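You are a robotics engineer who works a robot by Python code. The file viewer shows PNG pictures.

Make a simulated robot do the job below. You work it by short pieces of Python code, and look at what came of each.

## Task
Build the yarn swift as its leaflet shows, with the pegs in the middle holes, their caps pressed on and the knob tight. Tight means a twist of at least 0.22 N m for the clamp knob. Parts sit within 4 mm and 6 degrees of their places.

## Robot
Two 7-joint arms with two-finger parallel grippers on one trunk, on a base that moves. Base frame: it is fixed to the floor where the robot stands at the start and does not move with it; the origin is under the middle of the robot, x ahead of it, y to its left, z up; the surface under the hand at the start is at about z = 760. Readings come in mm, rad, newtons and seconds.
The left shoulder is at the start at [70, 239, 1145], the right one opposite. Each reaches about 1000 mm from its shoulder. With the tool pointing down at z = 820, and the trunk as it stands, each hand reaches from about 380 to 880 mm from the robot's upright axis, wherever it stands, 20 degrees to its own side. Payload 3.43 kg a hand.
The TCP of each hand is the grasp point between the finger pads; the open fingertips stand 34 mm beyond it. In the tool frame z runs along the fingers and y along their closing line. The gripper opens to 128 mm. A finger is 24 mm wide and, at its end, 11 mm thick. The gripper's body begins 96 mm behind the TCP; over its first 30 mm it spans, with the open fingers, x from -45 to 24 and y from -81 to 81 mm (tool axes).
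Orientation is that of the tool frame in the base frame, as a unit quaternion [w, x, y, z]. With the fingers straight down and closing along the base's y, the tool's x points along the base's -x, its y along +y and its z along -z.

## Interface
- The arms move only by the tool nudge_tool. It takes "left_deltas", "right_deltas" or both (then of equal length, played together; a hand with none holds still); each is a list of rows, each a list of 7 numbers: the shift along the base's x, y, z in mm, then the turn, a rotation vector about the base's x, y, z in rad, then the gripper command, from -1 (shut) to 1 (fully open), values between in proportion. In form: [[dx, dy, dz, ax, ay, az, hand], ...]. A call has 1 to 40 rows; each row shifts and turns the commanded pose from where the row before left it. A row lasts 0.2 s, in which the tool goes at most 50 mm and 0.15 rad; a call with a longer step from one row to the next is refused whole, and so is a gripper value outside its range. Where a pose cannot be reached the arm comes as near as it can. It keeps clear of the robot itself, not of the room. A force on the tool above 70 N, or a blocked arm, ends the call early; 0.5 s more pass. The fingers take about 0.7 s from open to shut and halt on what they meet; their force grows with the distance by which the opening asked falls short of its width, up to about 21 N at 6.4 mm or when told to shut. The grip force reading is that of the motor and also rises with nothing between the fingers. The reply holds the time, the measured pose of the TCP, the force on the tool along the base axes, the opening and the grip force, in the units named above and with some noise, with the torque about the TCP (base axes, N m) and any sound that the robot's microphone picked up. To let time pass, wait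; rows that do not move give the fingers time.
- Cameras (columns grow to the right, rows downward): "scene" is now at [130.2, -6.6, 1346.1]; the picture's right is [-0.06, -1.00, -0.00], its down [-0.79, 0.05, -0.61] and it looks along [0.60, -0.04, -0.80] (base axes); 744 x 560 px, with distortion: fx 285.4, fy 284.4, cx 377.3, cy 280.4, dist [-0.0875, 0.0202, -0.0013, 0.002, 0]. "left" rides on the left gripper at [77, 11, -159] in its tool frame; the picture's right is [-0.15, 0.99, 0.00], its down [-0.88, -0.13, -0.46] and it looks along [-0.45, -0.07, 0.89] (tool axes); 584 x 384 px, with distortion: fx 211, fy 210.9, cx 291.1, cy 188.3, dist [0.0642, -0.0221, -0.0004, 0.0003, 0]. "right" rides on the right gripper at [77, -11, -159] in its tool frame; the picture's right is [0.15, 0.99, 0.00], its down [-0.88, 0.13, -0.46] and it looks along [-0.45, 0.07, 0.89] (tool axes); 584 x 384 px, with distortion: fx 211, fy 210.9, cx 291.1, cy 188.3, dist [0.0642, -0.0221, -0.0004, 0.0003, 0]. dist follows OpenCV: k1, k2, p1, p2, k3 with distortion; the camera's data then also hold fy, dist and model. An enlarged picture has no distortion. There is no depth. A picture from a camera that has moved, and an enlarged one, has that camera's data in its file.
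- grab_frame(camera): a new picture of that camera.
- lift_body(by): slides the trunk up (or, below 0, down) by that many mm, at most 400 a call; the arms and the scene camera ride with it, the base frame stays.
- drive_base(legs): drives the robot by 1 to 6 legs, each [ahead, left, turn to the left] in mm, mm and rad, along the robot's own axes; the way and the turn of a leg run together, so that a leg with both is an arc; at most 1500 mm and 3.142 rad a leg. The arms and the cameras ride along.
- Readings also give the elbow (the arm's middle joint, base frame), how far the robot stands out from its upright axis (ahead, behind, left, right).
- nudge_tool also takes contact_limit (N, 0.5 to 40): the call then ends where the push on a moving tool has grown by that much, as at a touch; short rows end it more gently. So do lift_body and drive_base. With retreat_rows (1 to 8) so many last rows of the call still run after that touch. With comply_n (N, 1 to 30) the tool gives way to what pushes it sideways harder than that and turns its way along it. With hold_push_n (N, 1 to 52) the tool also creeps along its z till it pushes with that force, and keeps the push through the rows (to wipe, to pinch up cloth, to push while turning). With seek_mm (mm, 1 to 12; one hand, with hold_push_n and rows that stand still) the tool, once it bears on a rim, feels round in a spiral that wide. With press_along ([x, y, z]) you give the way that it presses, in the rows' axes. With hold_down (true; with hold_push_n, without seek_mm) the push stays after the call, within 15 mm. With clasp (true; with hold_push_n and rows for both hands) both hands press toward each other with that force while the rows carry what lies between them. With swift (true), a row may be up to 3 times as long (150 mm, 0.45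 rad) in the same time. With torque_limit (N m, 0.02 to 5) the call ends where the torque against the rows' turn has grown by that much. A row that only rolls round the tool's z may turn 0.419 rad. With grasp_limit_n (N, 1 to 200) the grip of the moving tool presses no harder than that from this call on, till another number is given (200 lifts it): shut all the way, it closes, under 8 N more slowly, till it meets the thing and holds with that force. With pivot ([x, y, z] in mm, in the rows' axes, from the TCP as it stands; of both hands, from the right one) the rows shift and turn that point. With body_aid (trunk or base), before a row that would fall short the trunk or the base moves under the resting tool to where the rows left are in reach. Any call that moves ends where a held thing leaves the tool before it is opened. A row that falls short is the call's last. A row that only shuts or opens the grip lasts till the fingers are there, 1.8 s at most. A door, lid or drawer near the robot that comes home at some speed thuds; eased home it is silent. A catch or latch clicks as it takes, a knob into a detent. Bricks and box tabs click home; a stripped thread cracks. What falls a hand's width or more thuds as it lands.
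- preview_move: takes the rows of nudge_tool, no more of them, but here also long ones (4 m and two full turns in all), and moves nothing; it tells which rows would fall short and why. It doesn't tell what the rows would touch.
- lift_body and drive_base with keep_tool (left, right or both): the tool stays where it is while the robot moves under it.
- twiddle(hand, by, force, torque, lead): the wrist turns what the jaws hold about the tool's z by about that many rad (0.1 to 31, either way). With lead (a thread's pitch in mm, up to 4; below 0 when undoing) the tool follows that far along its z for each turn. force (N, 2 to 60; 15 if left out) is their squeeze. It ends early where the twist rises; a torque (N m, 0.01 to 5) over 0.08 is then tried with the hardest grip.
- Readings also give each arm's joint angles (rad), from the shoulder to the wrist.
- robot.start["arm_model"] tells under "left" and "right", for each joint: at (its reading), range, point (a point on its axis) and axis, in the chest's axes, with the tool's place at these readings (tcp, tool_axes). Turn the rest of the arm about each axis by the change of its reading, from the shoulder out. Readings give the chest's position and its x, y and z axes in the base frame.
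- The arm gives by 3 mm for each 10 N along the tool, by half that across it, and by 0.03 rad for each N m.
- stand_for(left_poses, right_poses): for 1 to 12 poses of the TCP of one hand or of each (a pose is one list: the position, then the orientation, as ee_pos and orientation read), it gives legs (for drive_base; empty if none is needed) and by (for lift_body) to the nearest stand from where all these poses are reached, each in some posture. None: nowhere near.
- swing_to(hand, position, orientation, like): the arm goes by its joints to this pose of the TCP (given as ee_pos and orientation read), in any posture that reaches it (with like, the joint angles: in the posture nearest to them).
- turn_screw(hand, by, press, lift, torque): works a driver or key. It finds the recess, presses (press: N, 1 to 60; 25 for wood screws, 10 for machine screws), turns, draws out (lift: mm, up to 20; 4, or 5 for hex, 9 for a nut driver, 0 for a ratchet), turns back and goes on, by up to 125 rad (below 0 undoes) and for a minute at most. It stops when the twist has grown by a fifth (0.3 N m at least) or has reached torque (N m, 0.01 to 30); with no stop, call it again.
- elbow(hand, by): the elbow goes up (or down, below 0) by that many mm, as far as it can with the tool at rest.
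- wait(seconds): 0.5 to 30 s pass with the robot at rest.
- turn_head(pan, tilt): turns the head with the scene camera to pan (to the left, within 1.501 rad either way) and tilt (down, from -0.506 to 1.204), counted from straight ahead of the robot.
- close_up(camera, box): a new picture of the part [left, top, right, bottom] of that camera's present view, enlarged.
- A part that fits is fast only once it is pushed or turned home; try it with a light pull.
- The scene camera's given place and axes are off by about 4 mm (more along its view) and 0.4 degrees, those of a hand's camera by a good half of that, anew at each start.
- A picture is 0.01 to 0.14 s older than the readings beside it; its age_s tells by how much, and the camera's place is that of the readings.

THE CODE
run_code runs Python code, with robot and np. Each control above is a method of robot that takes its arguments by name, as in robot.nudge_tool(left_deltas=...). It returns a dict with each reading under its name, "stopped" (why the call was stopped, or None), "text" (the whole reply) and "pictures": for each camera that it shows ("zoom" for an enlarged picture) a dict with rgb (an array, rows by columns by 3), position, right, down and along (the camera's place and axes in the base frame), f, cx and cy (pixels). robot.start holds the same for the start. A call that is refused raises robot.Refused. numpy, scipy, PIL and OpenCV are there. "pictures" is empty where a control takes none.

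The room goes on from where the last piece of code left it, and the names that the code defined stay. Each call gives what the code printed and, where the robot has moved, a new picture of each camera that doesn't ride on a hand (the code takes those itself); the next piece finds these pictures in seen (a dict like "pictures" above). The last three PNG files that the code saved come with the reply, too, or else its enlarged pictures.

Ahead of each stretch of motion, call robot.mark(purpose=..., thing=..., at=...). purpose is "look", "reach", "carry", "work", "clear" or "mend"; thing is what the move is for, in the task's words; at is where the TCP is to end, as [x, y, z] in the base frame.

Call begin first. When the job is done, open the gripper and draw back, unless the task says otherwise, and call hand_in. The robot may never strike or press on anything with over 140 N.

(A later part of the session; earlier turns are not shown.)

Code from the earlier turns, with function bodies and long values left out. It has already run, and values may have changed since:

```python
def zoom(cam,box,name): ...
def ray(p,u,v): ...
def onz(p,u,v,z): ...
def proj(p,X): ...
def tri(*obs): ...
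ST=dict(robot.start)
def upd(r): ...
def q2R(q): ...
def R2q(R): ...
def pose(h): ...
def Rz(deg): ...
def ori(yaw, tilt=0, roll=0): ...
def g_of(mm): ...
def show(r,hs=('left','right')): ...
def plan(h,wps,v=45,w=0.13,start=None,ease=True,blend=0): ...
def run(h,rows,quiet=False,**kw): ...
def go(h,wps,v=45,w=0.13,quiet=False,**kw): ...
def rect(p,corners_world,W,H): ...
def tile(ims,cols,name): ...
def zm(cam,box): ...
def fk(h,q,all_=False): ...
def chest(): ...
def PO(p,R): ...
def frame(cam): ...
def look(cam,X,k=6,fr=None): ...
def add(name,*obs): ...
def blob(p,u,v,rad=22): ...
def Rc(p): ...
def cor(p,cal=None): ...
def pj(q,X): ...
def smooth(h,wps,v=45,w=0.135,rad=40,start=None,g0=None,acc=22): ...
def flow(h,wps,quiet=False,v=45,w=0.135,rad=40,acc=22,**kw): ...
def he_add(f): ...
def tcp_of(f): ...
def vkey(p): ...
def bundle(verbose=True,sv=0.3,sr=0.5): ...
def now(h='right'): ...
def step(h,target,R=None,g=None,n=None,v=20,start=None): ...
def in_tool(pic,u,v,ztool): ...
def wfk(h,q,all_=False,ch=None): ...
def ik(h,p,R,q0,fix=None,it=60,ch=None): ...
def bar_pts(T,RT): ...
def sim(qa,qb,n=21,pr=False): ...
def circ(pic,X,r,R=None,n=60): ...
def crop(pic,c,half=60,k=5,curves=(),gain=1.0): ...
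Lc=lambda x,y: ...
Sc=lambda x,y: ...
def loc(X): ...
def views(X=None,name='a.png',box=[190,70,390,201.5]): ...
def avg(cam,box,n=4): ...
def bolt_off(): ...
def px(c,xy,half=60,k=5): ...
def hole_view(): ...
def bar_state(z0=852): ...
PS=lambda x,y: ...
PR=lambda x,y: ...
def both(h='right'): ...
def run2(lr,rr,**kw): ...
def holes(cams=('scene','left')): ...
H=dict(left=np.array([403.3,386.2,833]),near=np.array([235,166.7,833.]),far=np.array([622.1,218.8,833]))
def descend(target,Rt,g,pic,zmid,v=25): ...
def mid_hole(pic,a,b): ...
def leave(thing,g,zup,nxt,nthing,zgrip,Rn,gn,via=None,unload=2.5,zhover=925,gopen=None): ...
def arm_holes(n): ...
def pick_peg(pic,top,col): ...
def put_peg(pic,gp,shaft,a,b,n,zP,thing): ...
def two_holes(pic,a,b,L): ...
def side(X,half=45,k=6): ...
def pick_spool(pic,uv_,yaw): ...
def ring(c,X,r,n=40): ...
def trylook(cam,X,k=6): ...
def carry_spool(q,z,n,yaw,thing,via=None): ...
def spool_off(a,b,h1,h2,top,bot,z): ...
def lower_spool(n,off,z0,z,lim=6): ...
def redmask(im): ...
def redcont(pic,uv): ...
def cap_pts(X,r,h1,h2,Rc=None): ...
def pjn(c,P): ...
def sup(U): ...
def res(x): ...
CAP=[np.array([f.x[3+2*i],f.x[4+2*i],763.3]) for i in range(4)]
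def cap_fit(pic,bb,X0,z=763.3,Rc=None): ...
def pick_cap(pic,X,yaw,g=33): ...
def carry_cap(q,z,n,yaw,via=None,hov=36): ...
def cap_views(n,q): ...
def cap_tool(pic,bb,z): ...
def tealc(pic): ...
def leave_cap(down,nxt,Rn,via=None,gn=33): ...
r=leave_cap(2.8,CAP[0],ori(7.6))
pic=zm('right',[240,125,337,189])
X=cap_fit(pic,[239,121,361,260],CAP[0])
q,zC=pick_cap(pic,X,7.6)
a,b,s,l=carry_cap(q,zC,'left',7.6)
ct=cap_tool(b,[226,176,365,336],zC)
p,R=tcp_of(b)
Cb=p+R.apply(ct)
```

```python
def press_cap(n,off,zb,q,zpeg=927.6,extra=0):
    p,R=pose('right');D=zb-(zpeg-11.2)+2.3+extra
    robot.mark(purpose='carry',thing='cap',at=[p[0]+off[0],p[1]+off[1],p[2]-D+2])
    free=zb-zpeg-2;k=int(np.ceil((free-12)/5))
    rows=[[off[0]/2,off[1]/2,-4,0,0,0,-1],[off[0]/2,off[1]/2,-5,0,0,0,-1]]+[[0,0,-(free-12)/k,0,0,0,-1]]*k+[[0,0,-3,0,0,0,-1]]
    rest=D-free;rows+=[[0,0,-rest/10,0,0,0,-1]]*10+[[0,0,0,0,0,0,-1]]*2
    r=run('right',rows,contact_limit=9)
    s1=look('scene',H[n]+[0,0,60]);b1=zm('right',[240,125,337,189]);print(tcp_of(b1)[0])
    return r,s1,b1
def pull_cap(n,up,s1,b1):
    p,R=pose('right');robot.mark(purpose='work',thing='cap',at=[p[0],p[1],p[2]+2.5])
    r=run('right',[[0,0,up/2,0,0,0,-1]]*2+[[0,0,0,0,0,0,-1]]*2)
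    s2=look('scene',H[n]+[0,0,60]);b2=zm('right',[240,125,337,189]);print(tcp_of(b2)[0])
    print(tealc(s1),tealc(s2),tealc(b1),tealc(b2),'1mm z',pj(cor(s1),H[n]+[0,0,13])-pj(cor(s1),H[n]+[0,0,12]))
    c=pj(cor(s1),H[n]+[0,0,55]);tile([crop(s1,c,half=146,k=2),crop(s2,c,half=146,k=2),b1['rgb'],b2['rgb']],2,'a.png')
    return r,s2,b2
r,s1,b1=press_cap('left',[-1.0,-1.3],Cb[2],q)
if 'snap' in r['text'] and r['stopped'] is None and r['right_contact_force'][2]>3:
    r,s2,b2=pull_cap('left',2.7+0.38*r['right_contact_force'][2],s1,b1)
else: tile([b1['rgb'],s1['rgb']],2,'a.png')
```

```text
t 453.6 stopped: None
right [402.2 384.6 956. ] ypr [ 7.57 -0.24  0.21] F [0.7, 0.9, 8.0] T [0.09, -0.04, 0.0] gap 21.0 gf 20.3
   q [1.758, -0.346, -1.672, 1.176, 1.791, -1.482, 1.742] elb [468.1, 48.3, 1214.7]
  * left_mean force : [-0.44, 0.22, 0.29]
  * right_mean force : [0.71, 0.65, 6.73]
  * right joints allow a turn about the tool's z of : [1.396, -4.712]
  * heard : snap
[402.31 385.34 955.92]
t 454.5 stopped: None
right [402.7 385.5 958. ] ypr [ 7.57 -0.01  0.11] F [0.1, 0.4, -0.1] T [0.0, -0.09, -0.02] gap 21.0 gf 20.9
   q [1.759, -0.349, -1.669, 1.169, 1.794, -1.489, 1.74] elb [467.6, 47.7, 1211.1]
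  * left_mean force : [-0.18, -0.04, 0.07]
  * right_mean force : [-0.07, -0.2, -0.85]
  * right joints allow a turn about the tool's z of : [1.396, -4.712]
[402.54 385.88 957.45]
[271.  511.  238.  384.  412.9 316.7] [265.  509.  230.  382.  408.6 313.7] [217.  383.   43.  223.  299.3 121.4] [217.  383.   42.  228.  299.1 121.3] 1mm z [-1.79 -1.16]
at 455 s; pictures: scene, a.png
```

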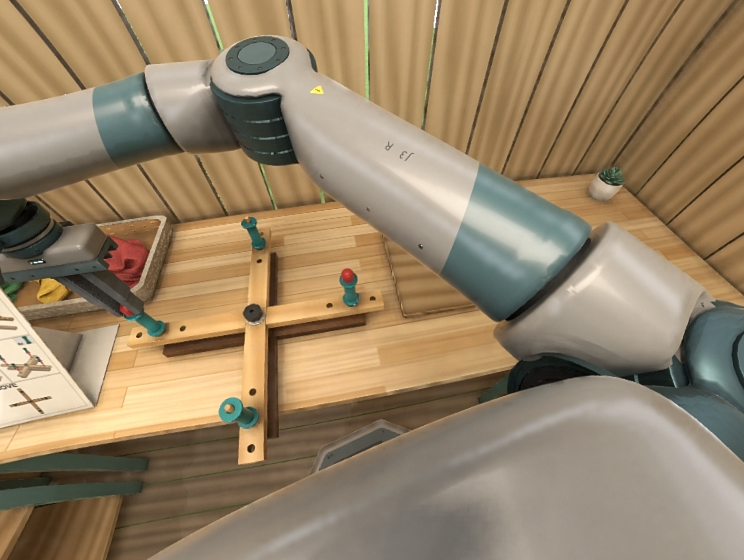

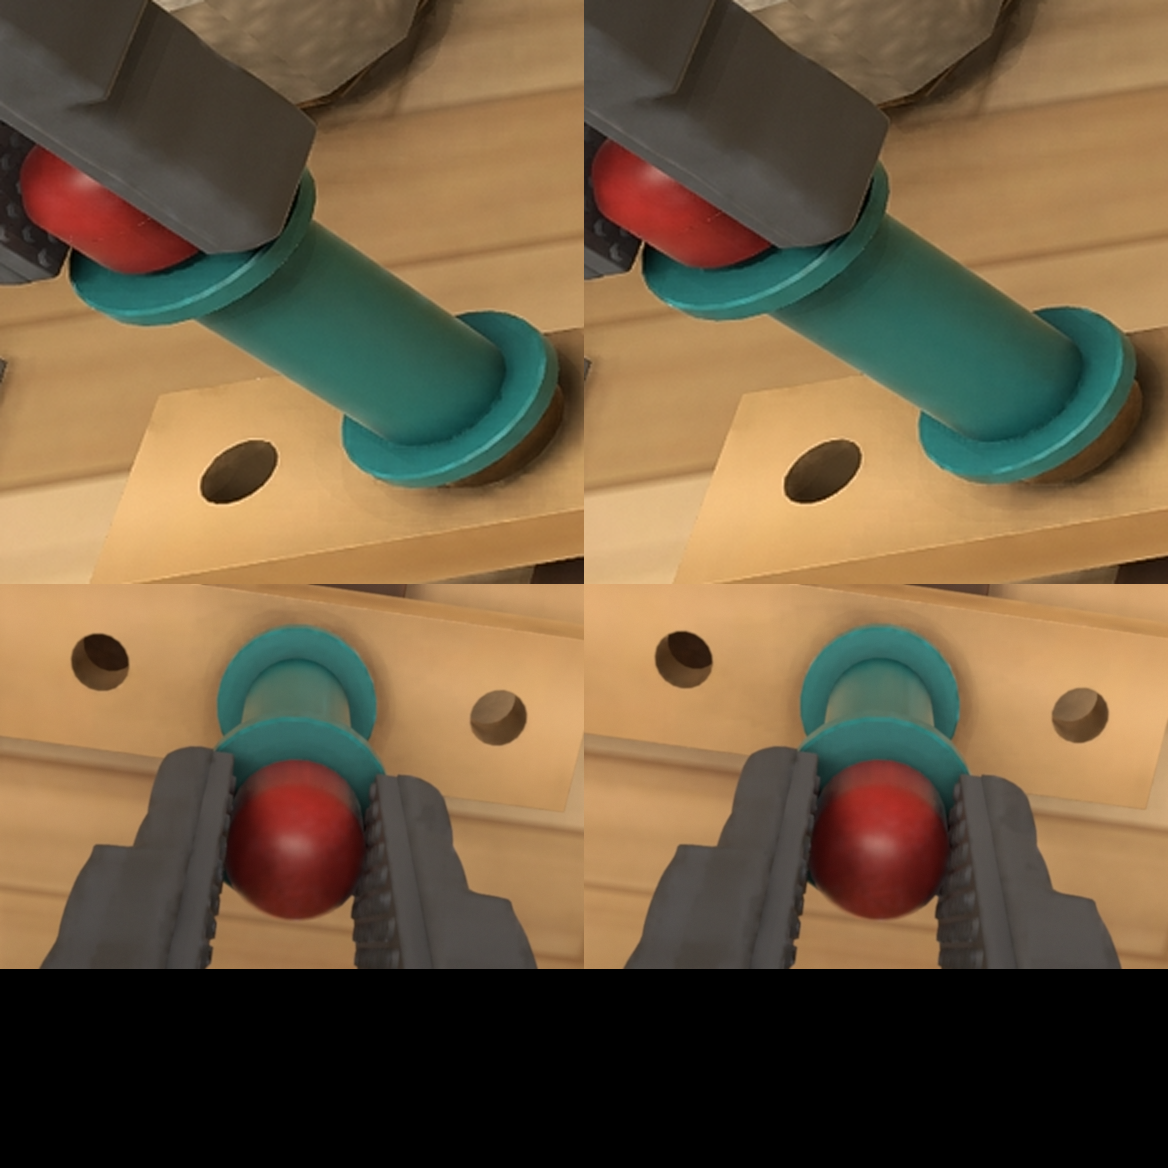

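```python
r=leave_cap(3.0,CAP[1]+[0.5,0.5,0],ori(7.6),via=[([560,-5,1000],ori(7.6),g_of(33))])
pic=zm('right',[240,125,337,189]);he_add(pic);s=look('scene',H['left']+[0,0,60])
print(tcp_of(pic)[0], pj(cor(pic),CAP[1]+[0,0,12]))
tile([pic['rgb'],s['rgb']],2,'a.png')
```

```text
down [0.3, 0.4, 2.5] [403.  384.2 955.5]
t 461.1 stopped: None
right [ 677.3 -300.7  836.4] ypr [7.68 0.   0.  ] F [-0.6, -0.3, 0.1] T [-0.01, 0.0, 0.02] gap 33.4 gf 0.0
   q [1.616, 1.25, -1.817, 1.883, 1.52, -1.372, 0.876] elb [470.8, -564.1, 1140.6]
  * right joints allow a turn about the tool's z of : [2.094, -3.84]
[ 676.83 -301.9   836.59] [289.3  205.46]
at 461 s; pictures: scene, a.png
```

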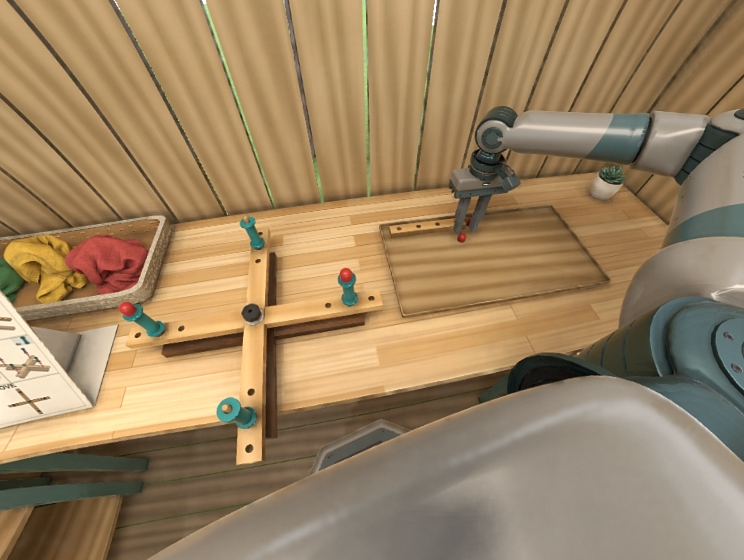

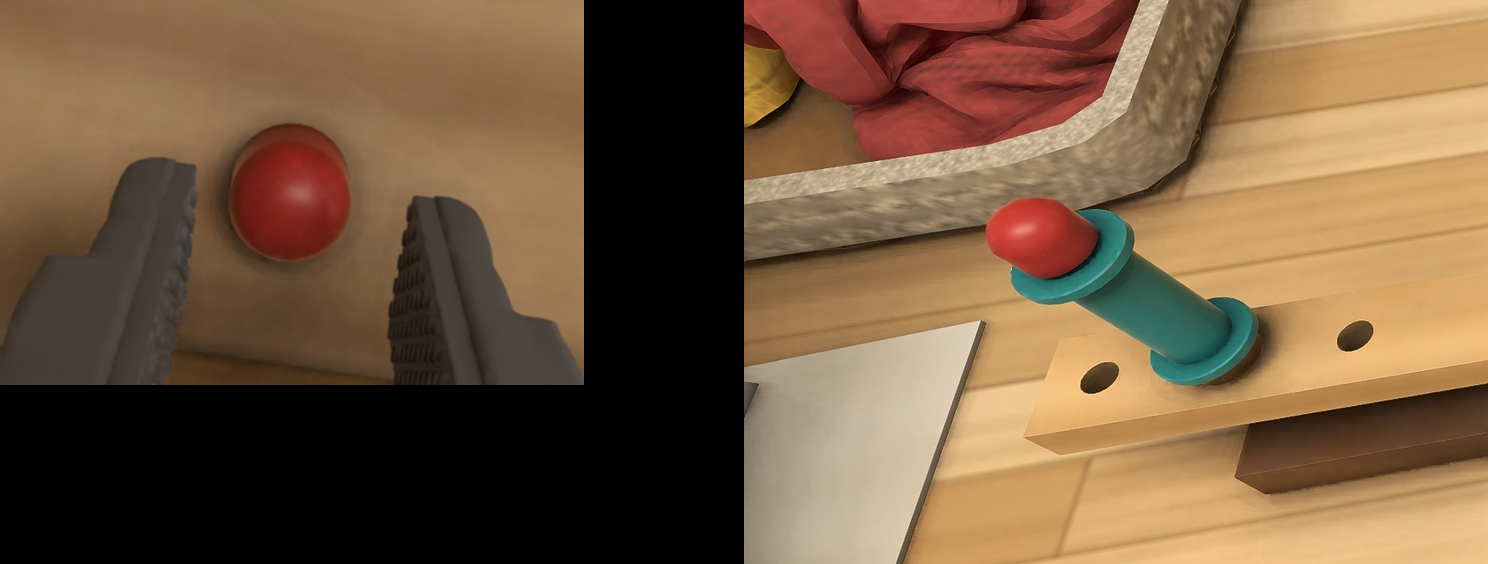

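```python
X=cap_fit(pic,[228,123,351,263],CAP[1])
q,zC=pick_cap(pic,X,7.6)
print(ST.keys() if isinstance(ST,dict) else '')
a,b,s,l=carry_cap(q,zC,'far',7.6,hov=38)
```

```text
cap [ 678.01 -303.32   11.05] [ 0.1 -0.1 -0.1  0.1]
t 463.1 stopped: None
right [ 680.1 -302.6  804.4] ypr [7.68 0.11 0.01] F [0.3, -0.7, 0.4] T [-0.01, 0.02, -0.04] gap 33.4 gf 0.1
   q [1.571, 1.232, -1.857, 1.857, 1.487, -1.293, 0.873] elb [476.8, -562.9, 1134.2]
  * right joints allow a turn about the tool's z of : [2.094, -3.84]
t 463.7 stopped: None
right [ 678.1 -302.4  803. ] ypr [7.68 0.11 0.01] F [0.0, -0.7, 0.3] T [0.01, 0.0, 0.02] gap 21.1 gf 20.5
   q [1.569, 1.232, -1.857, 1.857, 1.487, -1.295, 0.876] elb [476.8, -562.9, 1134.2]
  * left_mean force : [0.17, 0.04, 0.11]
  * right_mean force : [-0.07, 0.23, -0.22]
  * right joints allow a turn about the tool's z of : [2.094, -3.84]
[ 678.6  -302.17  802.14] 802.5723309624989
dict_keys(['stopped', 'text', 't', 'left_ee_pos', 'left_orientation', 'left_contact_force', 'left_ft_torque', 'left_finger_gap', 'left_gripper_force', 'left_joint angles', 'left_elbow', 'right_ee_pos', 'right_orientation', 'right_contact_force', 'right_ft_torque', 'right_finger_gap', 'right_gripper_force', 'right_joint angles', 'right_elbow', 'trunk travel left (down, up)', 'robot x, y, heading', 'stands out', 'chest position', 'chest axes', 'head pan, tilt', 'pictures', 'arm_model', "left joints allow a turn about the tool's z of", "right joints allow a turn about the tool's z of", 'left_mean force', 'right_mean force', 'stopped in row 6 (right hand)', 'stopped in row 14 (right hand)', 'stopped in row 5 (right hand)', 'stopped in row 8 (right hand)', 'stopped in row 4 (right hand)', 'stopped in row 7 (right hand)', 'the right tool went since the first touch', 'stopped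 in row 11 (right hand)', 'stopped in row 12 (right hand)', 'fingers rolled', 'strokes', 'stopped in row 10 (right hand)', 'heard'])
t 468.4 stopped: None
right [ 624.9  218.  1004.2] ypr [ 7.45  0.02 -0.34] F [0.1, 0.3, 0.4] T [-0.01, 0.01, 0.02] gap 21.1 gf 21.1
   q [1.791, 0.115, -1.662, 1.272, 1.794, -1.574, 1.386] elb [574.1, -119.5, 1231.8]
  * right joints allow a turn about the tool's z of : [1.92, -4.363]
[ 624.4   219.17 1002.66]
at 468 s; pictures: scene, a.png, b.png
```

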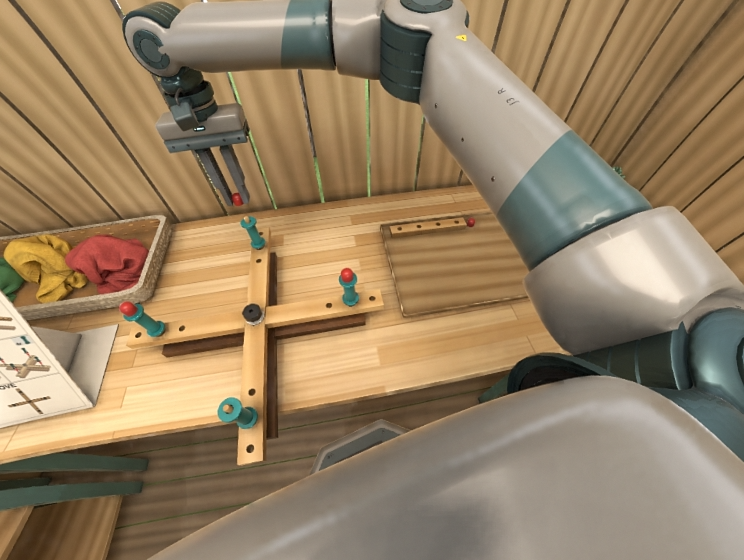

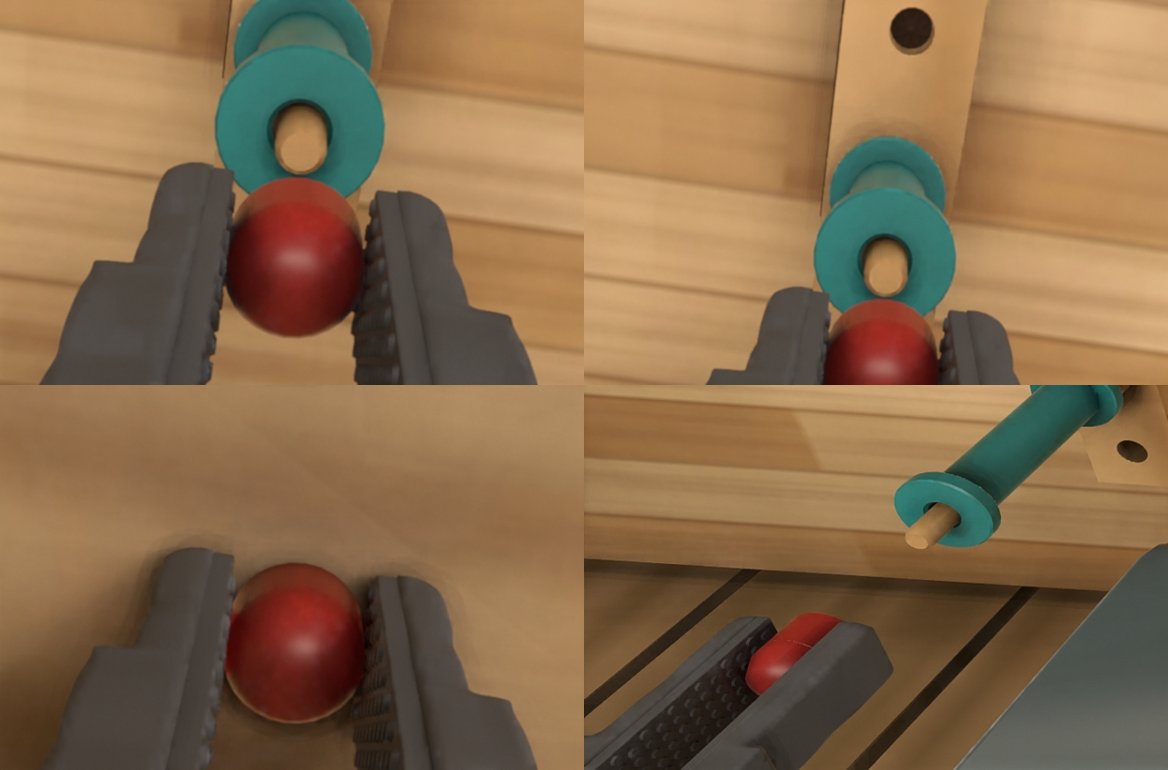

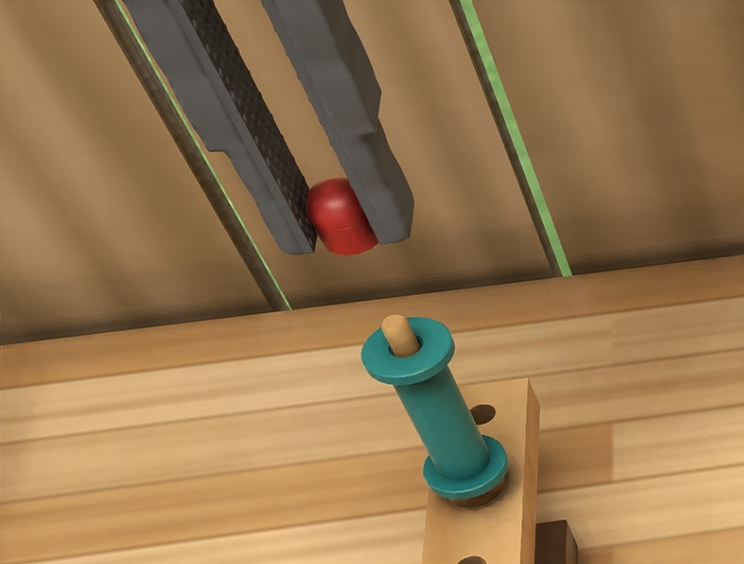

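```python
tile([crop(b,(301,151),half=40,k=6),crop(s,(393,322),half=40,k=6),crop(l,(333,156),half=40,k=6)],3,'a.png')
ct=cap_tool(b,[225,177,365,337],zC);p,R=tcp_of(b);Cb=p+R.apply(ct);print(Cb)
print(tri((cor(b),301,152),(cor(s),393,322),(cor(l),333,156)),onz(cor(b),301,152,927.3))
```

```text
cap in tool [ 0.15 -0.31 10.86] [ 0.4 -0.5 -0.4  0.5]
[624.27 218.66 963.39]
(array([621.29, 218.43, 925.99]), [0.67, 0.85, 0.58]) [620.29 218.01 927.3 ]
at 468 s; pictures: a.png
```

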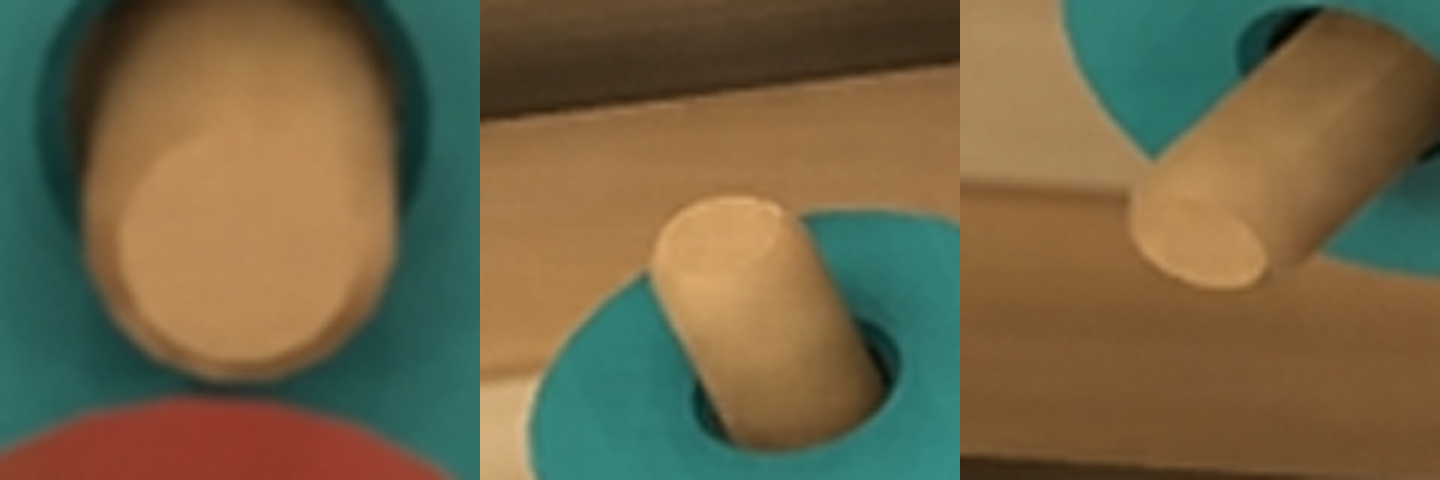

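```python
r,s1,b1=press_cap('far',[-3.5,-0.5],964.0,q,zpeg=927.0,extra=0.3)
if 'snap' in r['text'] and r['stopped'] is None and r['right_contact_force'][2]>3:
    r,s2,b2=pull_cap('far',3.2+0.38*r['right_mean force'][2],s1,b1)
else: tile([b1['rgb'],s1['rgb']],2,'a.png')
```

```text
t 472.6 stopped: None
right [620.6 217.1 955. ] ypr [ 7.45 -0.22 -0.13] F [0.7, 0.3, 4.1] T [0.05, -0.06, 0.02] gap 21.1 gf 20.8
   q [1.737, 0.124, -1.702, 1.318, 1.752, -1.506, 1.415] elb [576.8, -122.6, 1207.2]
  * left_mean force : [0.08, 0.15, 0.64]
  * right_mean force : [0.72, 0.27, 3.9]
  * right joints allow a turn about the tool's z of : [1.571, -4.363]
  * heard : snap
[620.7  217.44 956.44]
t 473.5 stopped: None
right [620.2 216.7 957.5] ypr [ 7.45  0.01 -0.11] F [-0.7, 0.1, -0.4] T [0.12, -0.05, -0.04] gap 21.1 gf 20.9
   q [1.74, 0.127, -1.698, 1.319, 1.756, -1.51, 1.417] elb [577.9, -122.8, 1212.5]
  * left_mean force : [0.04, 0.18, 0.54]
  * right_mean force : [0.16, 0.54, -0.75]
  * right joints allow a turn about the tool's z of : [1.571, -4.363]
[620.66 218.57 959.14]
[316.  522.   11.  403.  396.9 328.8] [314.  522.   12.  400.  395.3 325.8] [217.  384.   44.  230.  301.3 123.5] [217.  384.   44.  231.  301.5 123.5] 1mm z [-0.83 -1.65]
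at 474 s; pictures: scene, a.png
```

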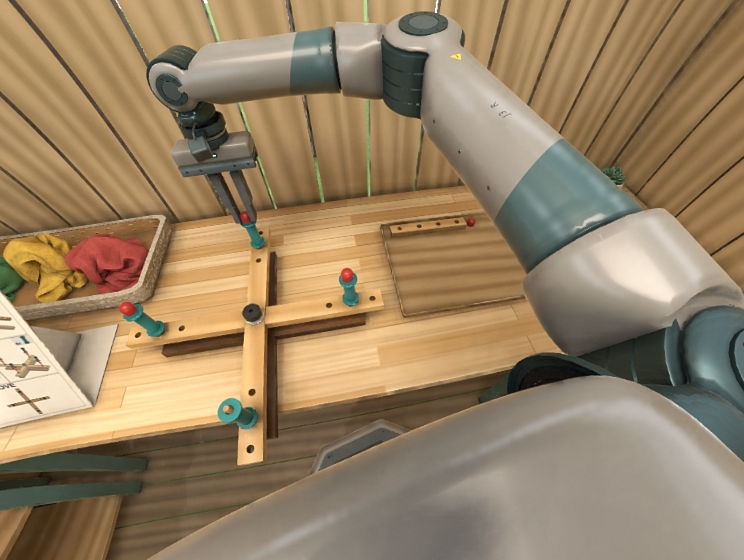

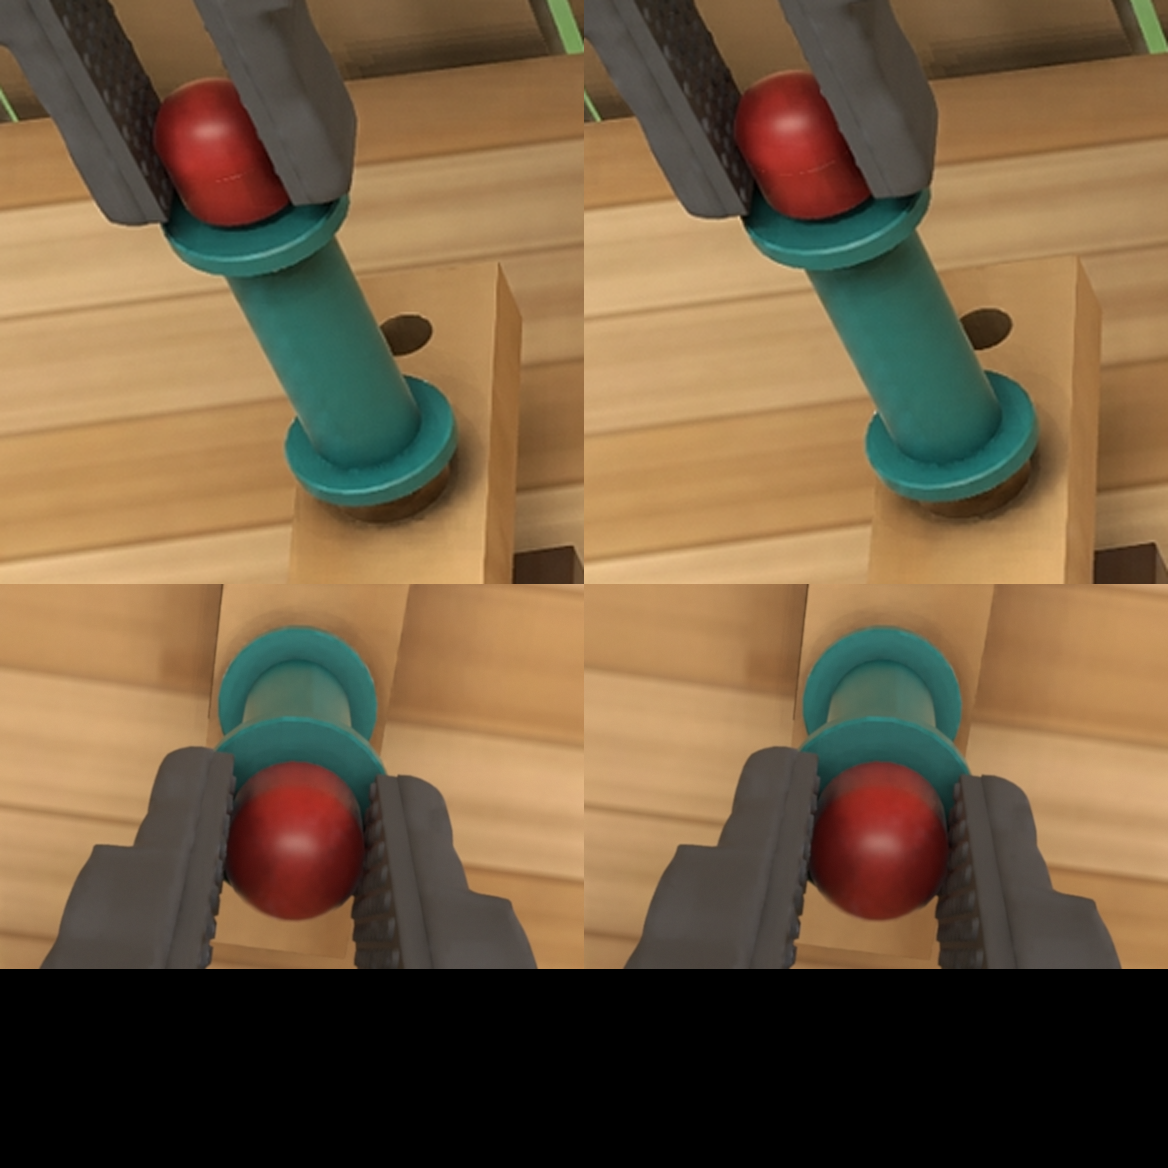

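```python
r=leave_cap(2.6,CAP[2],ori(97.6),gn=31)
pic=zm('right',[240,125,337,189]);he_add(pic);s=look('scene',H['far']+[0,0,60])
print(tcp_of(pic)[0], pj(cor(pic),CAP[2]+[0,0,12]))
tile([pic['rgb'],s['rgb']],2,'a.png')
```

```text
down [1.0, 0.8, 1.2] [620.4 217.5 955.9]
t 479.6 stopped: None
right [ 736.5 -341.8  837.6] ypr [97.54 -0.1   0.24] F [-0.5, 0.7, 0.3] T [0.03, 0.02, 0.01] gap 31.3 gf 0.1
   q [1.578, 1.223, -1.763, 1.648, 1.562, -1.384, -0.911] elb [477.0, -554.7, 1139.0]
  * right joints allow a turn about the tool's z of : [3.84, -2.094]
[ 736.22 -342.08  838.67] [288.6  188.87]
at 480 s; pictures: scene, a.png
```

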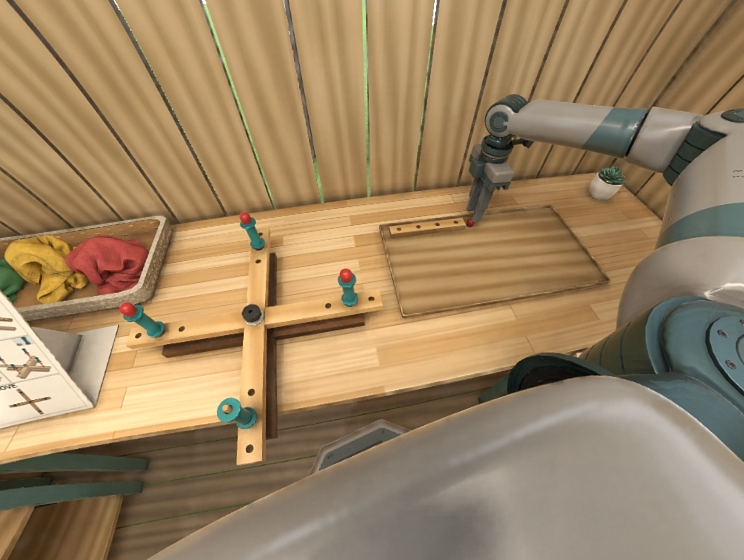

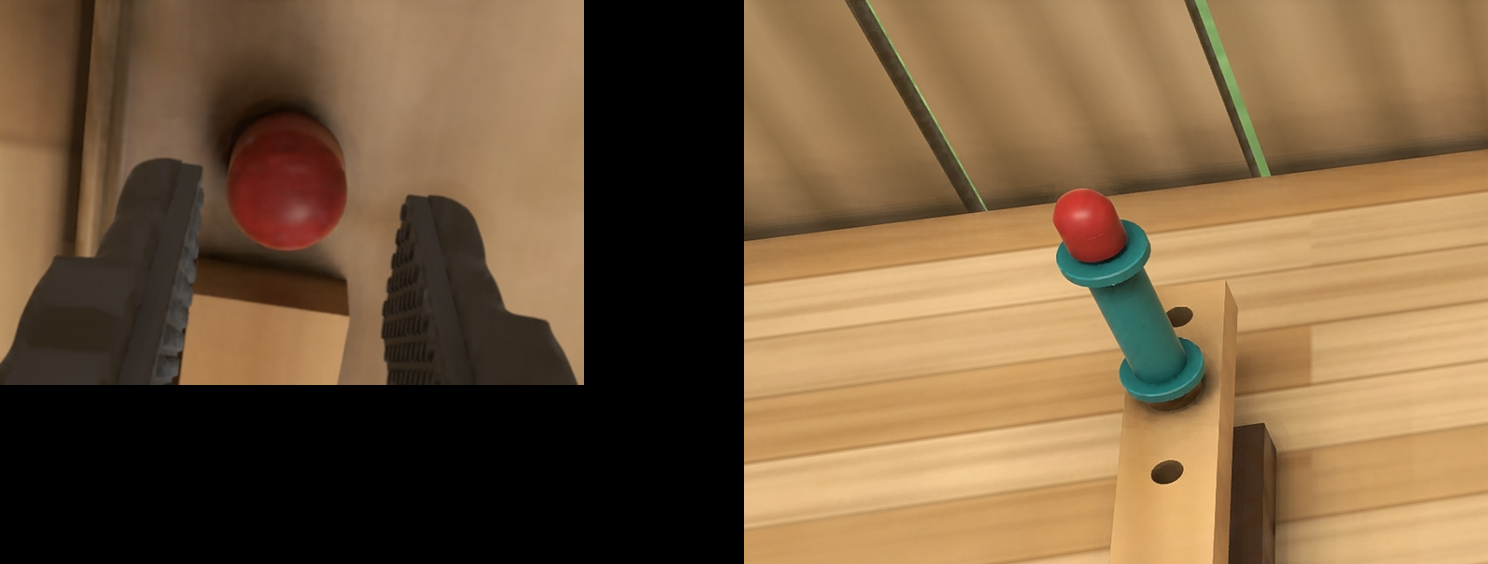

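```python
X=cap_fit(pic,[227,111,348,251],CAP[2])
q,zC=pick_cap(pic,X,97.6,g=31)
assert 19<ST['right_finger_gap']<23
a,b,s,l=carry_cap(q,zC,'near',97.6,hov=38)
```

```text
cap [ 738.1  -342.29   11.02] [-0.4  0.4  0.4 -0.4]
t 481.6 stopped: None
right [ 739.5 -342.9  802.1] ypr [97.54 -0.15 -0.17] F [-0.6, 0.0, -0.4] T [-0.01, 0.0, 0.02] gap 31.3 gf 0.0
   q [1.51, 1.208, -1.772, 1.621, 1.532, -1.307, -0.913] elb [480.1, -555.0, 1123.5]
  * right joints allow a turn about the tool's z of : [3.84, -2.094]
t 482.3 stopped: None
right [ 739.8 -343.5  801.8] ypr [97.54  0.01 -0.16] F [0.5, 0.7, 0.3] T [-0.01, 0.01, 0.0] gap 21.1 gf 21.4
   q [1.51, 1.208, -1.772, 1.62, 1.532, -1.307, -0.913] elb [480.1, -555.0, 1123.5]
  * left_mean force : [-0.14, -0.24, -0.05]
  * right_mean force : [-0.14, 0.13, -0.19]
  * right joints allow a turn about the tool's z of : [3.84, -2.094]
[ 739.65 -343.35  802.4 ] 802.1003890877739
t 487.5 stopped: None
right [ 233.6  169.1 1004.5] ypr [97.54  0.01 -0.16] F [0.6, 0.8, 1.3] T [-0.01, 0.01, 0.01] gap 21.1 gf 21.0
   q [1.958, -0.143, -1.534, 2.133, 1.885, -1.354, 0.916] elb [502.1, -26.2, 1305.7]
  * right joints allow a turn about the tool's z of : [2.618, -4.014]
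[ 232.99  169.64 1004.13]
at 488 s; pictures: scene, a.png, b.png
```

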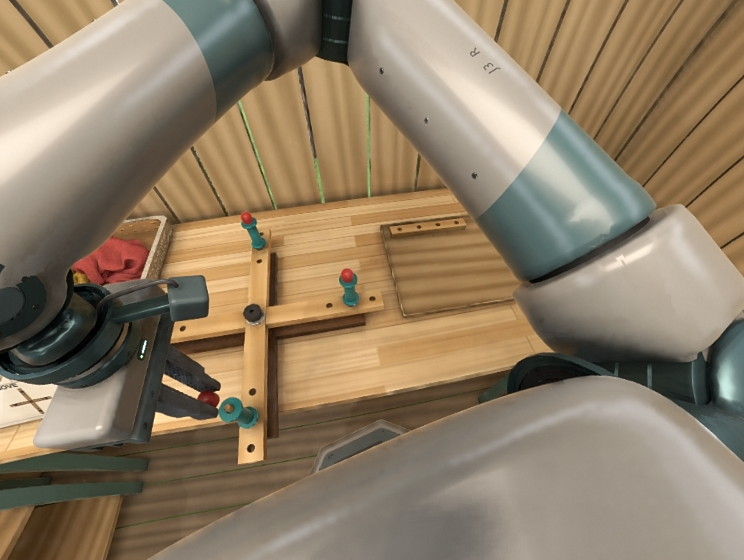

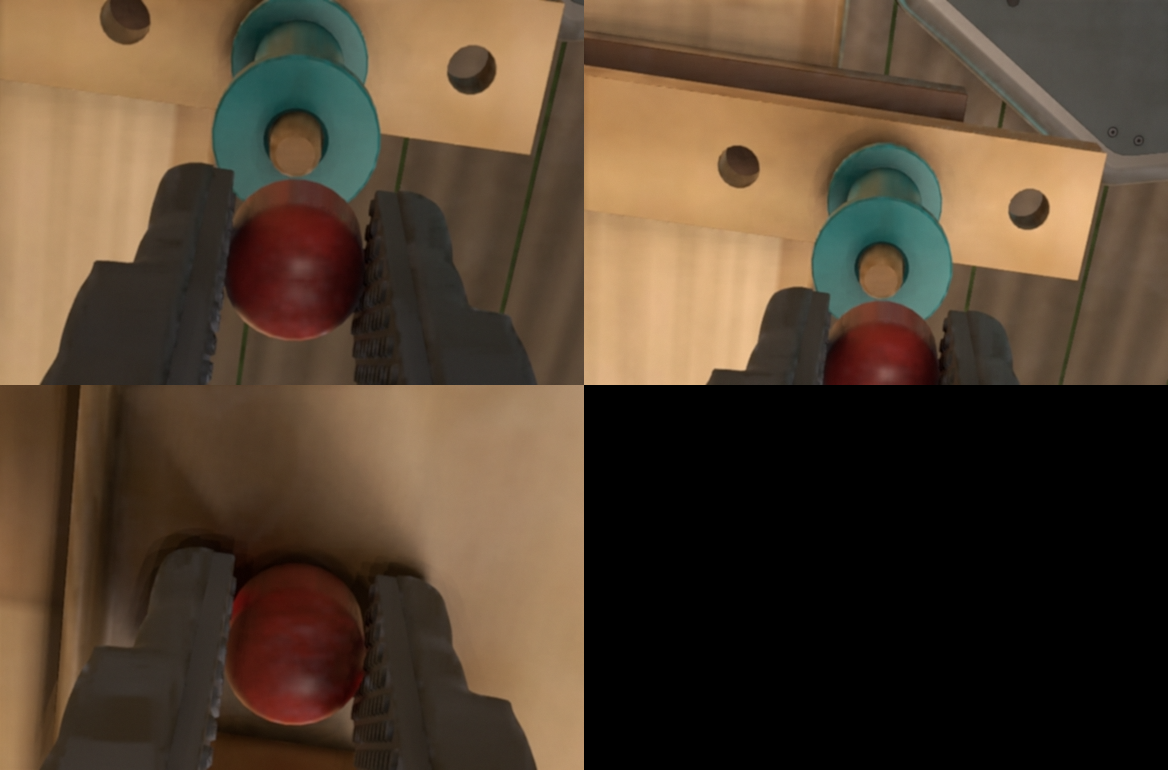

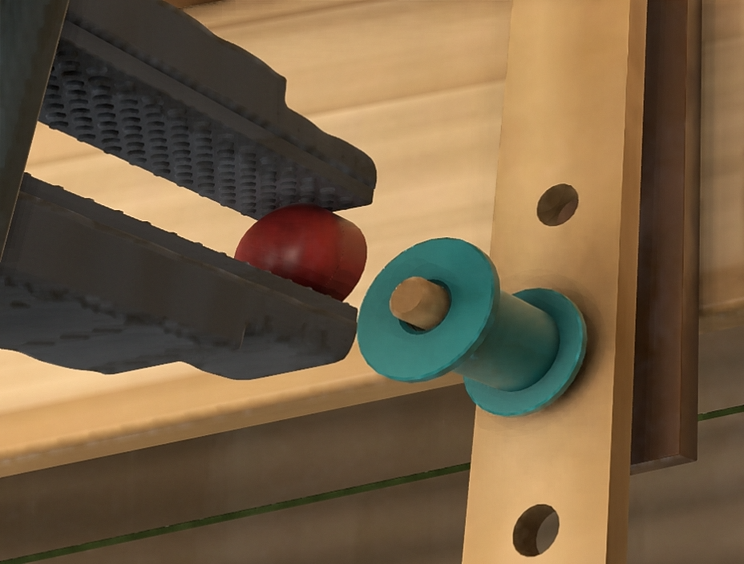

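```python
tile([crop(b,(295,154),half=40,k=6,gain=1.4),crop(s,(406,298),half=40,k=6,gain=1.3)],2,'a.png')
ct=cap_tool(b,[225,179,365,340],zC);p,R=tcp_of(b);Cb=p+R.apply(ct);print(Cb)
print(tri((cor(b),294.5,155),(cor(s),406,298)),onz(cor(b),294.5,155,927.3))
```

```text
cap in tool [-0.1  -0.26 10.87] [ 0.2 -0.2 -0.2  0.2]
[233.42 169.73 965.33]
(array([234.85, 167.44, 925.85]), [0.18, 0.18]) [235.06 166.85 927.3 ]
at 488 s; pictures: a.png
```

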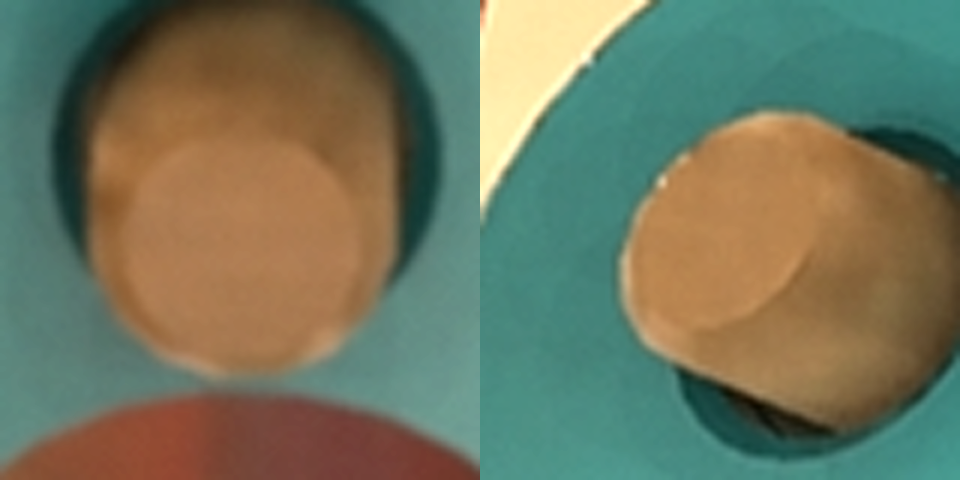

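```python
r,s1,b1=press_cap('near',[1.4,-2.4],965.5,q,zpeg=926.4,extra=0.3)
if 'snap' in r['text'] and r['stopped'] is None and r['right_mean force'][2]>2.5:
    r,s2,b2=pull_cap('near',3.8+0.38*r['right_mean force'][2],s1,b1)
else: tile([b1['rgb'],s1['rgb']],2,'a.png')
```

```text
t 491.9 stopped: None
right [235.3 165.5 952.7] ypr [97.54 -0.08 -0.09] F [-0.4, 0.0, 2.1] T [0.01, 0.01, 0.0] gap 21.1 gf 20.6
   q [1.89, -0.161, -1.635, 2.171, 1.766, -1.304, 0.962] elb [507.7, -21.0, 1274.8]
  * left_mean force : [0.45, 0.05, -0.37]
  * right_mean force : [-0.03, -0.06, 1.66]
  * right joints allow a turn about the tool's z of : [2.269, -4.014]
[237.22 164.04 953.49]
at 492 s; pictures: scene, a.png
```

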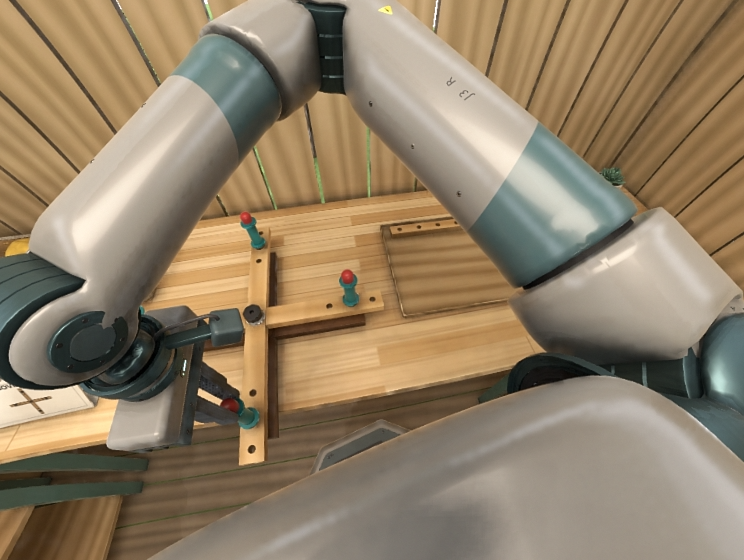

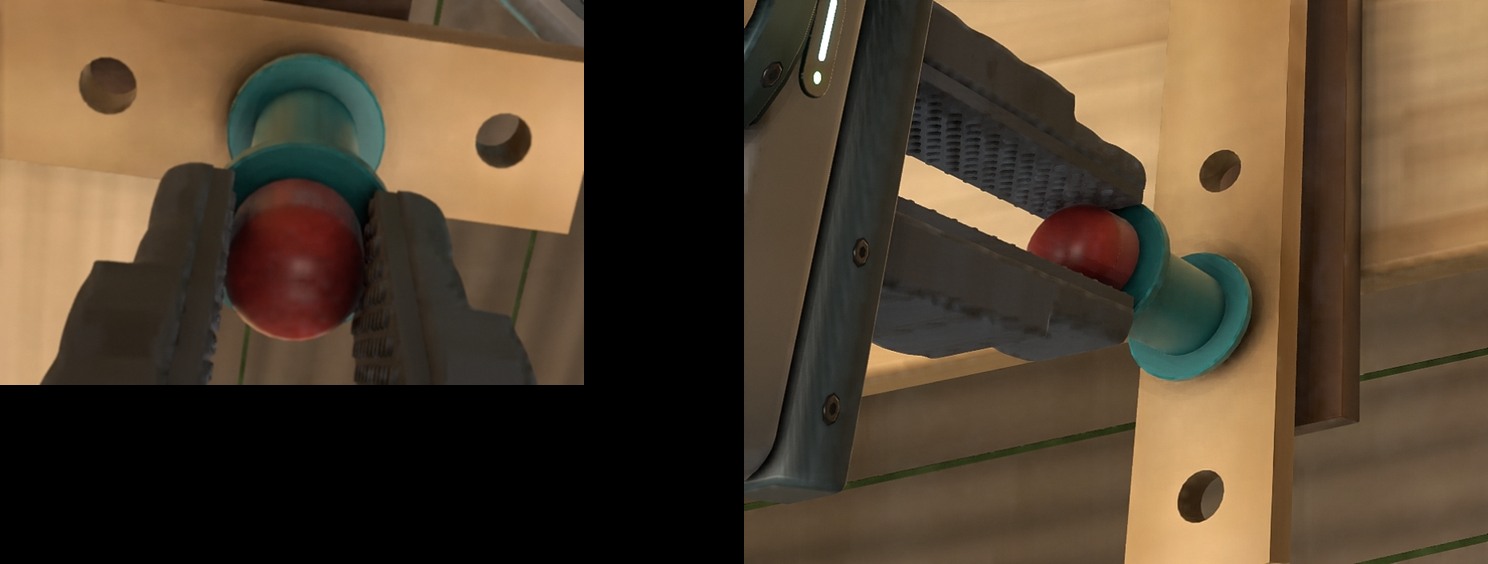

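```python
robot.mark(purpose='work',thing='cap',at=[235,166,950])
r=run('right',[[-0.7,0.5,-1,0,0,0,-1]]*2+[[0,0,-1,0,0,0,-1]]*2+[[0,0,0,0,0,0,-1]]*2,contact_limit=8)
s1=look('scene',H['near']+[0,0,60]);b1=zm('right',[240,125,337,189]);print(tcp_of(b1)[0])
tile([b1['rgb'],s1['rgb']],2,'a.png')
```

```text
t 493.6 stopped: stopped in row 6 (right hand): the force on the tool changed by as much as was asked; the commanded pose now lies on the row's line, as far along as the tool got
right [233.6 165.8 951.6] ypr [97.62  0.01 -0.16] F [-0.9, -0.5, 0.8] T [-0.04, 0.03, -0.02] gap 21.1 gf 20.7
   q [1.888, -0.166, -1.635, 2.166, 1.768, -1.304, 0.962] elb [506.4, -14.2, 1272.7]
  * left_mean force : [0.4, 0.01, 0.31]
  * right_mean force : [-1.09, -0.47, 9.99]
  * right joints allow a turn about the tool's z of : [2.094, -4.014]
  * heard : snap
  * stopped in row 6 (right hand) : the force on the tool changed by as much as was asked; the commanded pose now lies on the row's line, as far along as the tool got
[235.3  166.23 952.1 ]
at 494 s; pictures: scene, a.png
```

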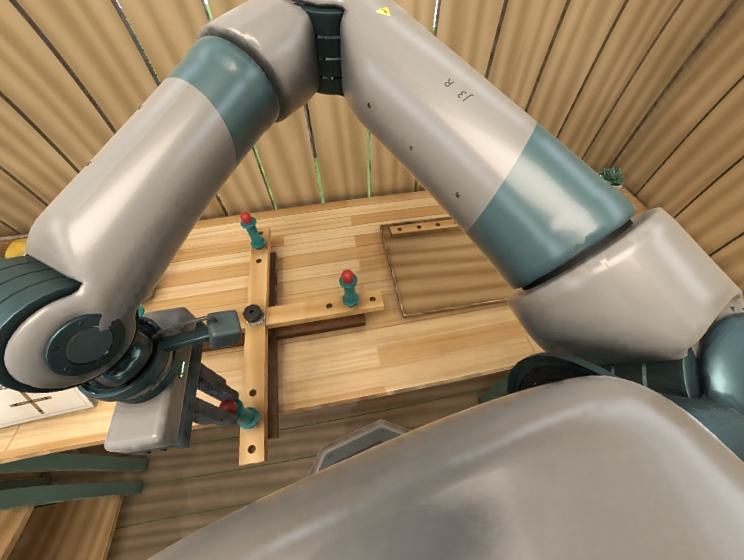

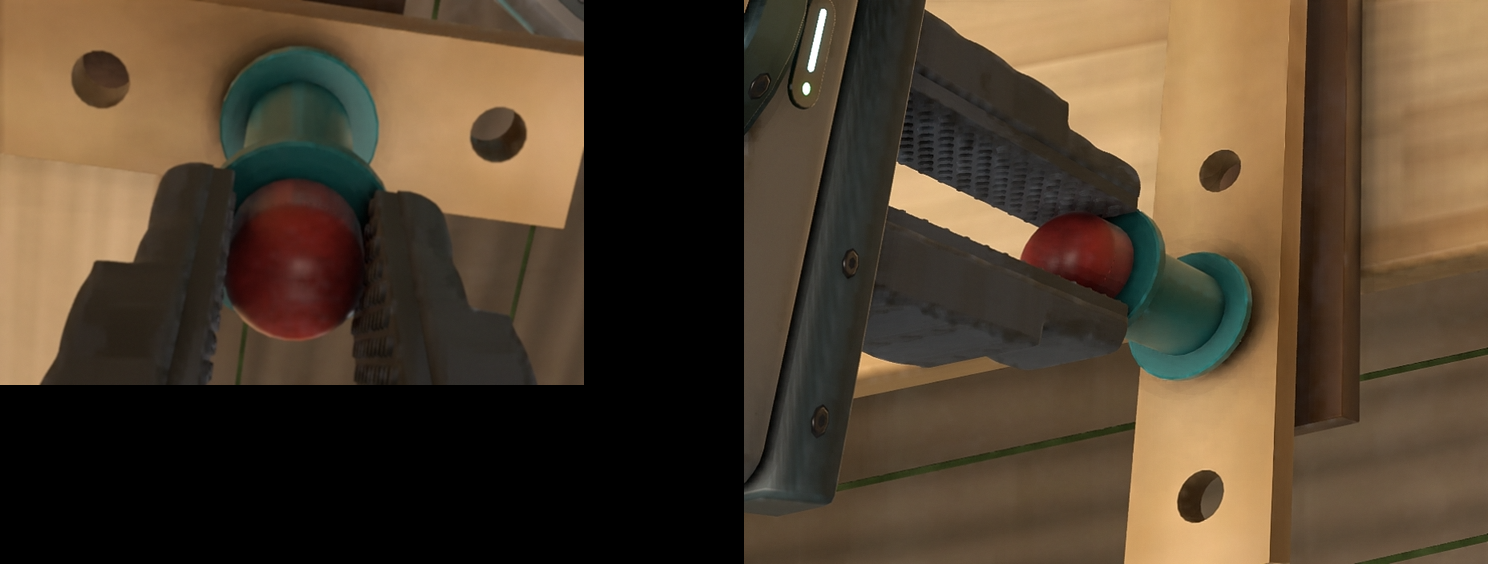

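```python
r,s2,b2=pull_cap('near',5.0,s1,b1)
```

```text
t 494.5 stopped: None
right [232.9 166.5 955.7] ypr [97.7   0.1  -0.24] F [1.3, -0.5, 0.2] T [-0.01, -0.08, -0.02] gap 21.1 gf 21.2
   q [1.895, -0.168, -1.627, 2.166, 1.773, -1.307, 0.963] elb [503.8, -16.3, 1276.8]
  * left_mean force : [0.03, 0.24, -0.34]
  * right_mean force : [0.69, -0.2, -0.44]
  * right joints allow a turn about the tool's z of : [2.269, -4.014]
[232.95 166.67 955.59]
[  2.  504.    0.  379.  438.7 308.3] [ 41.  498.   85.  377.  432.5 305.9] [221.  382.   49.  305.  304.5 120.3] [220. 382.  49. 306. 303. 123.] 1mm z [-1.29 -0.57]
at 495 s; pictures: scene, a.png
```

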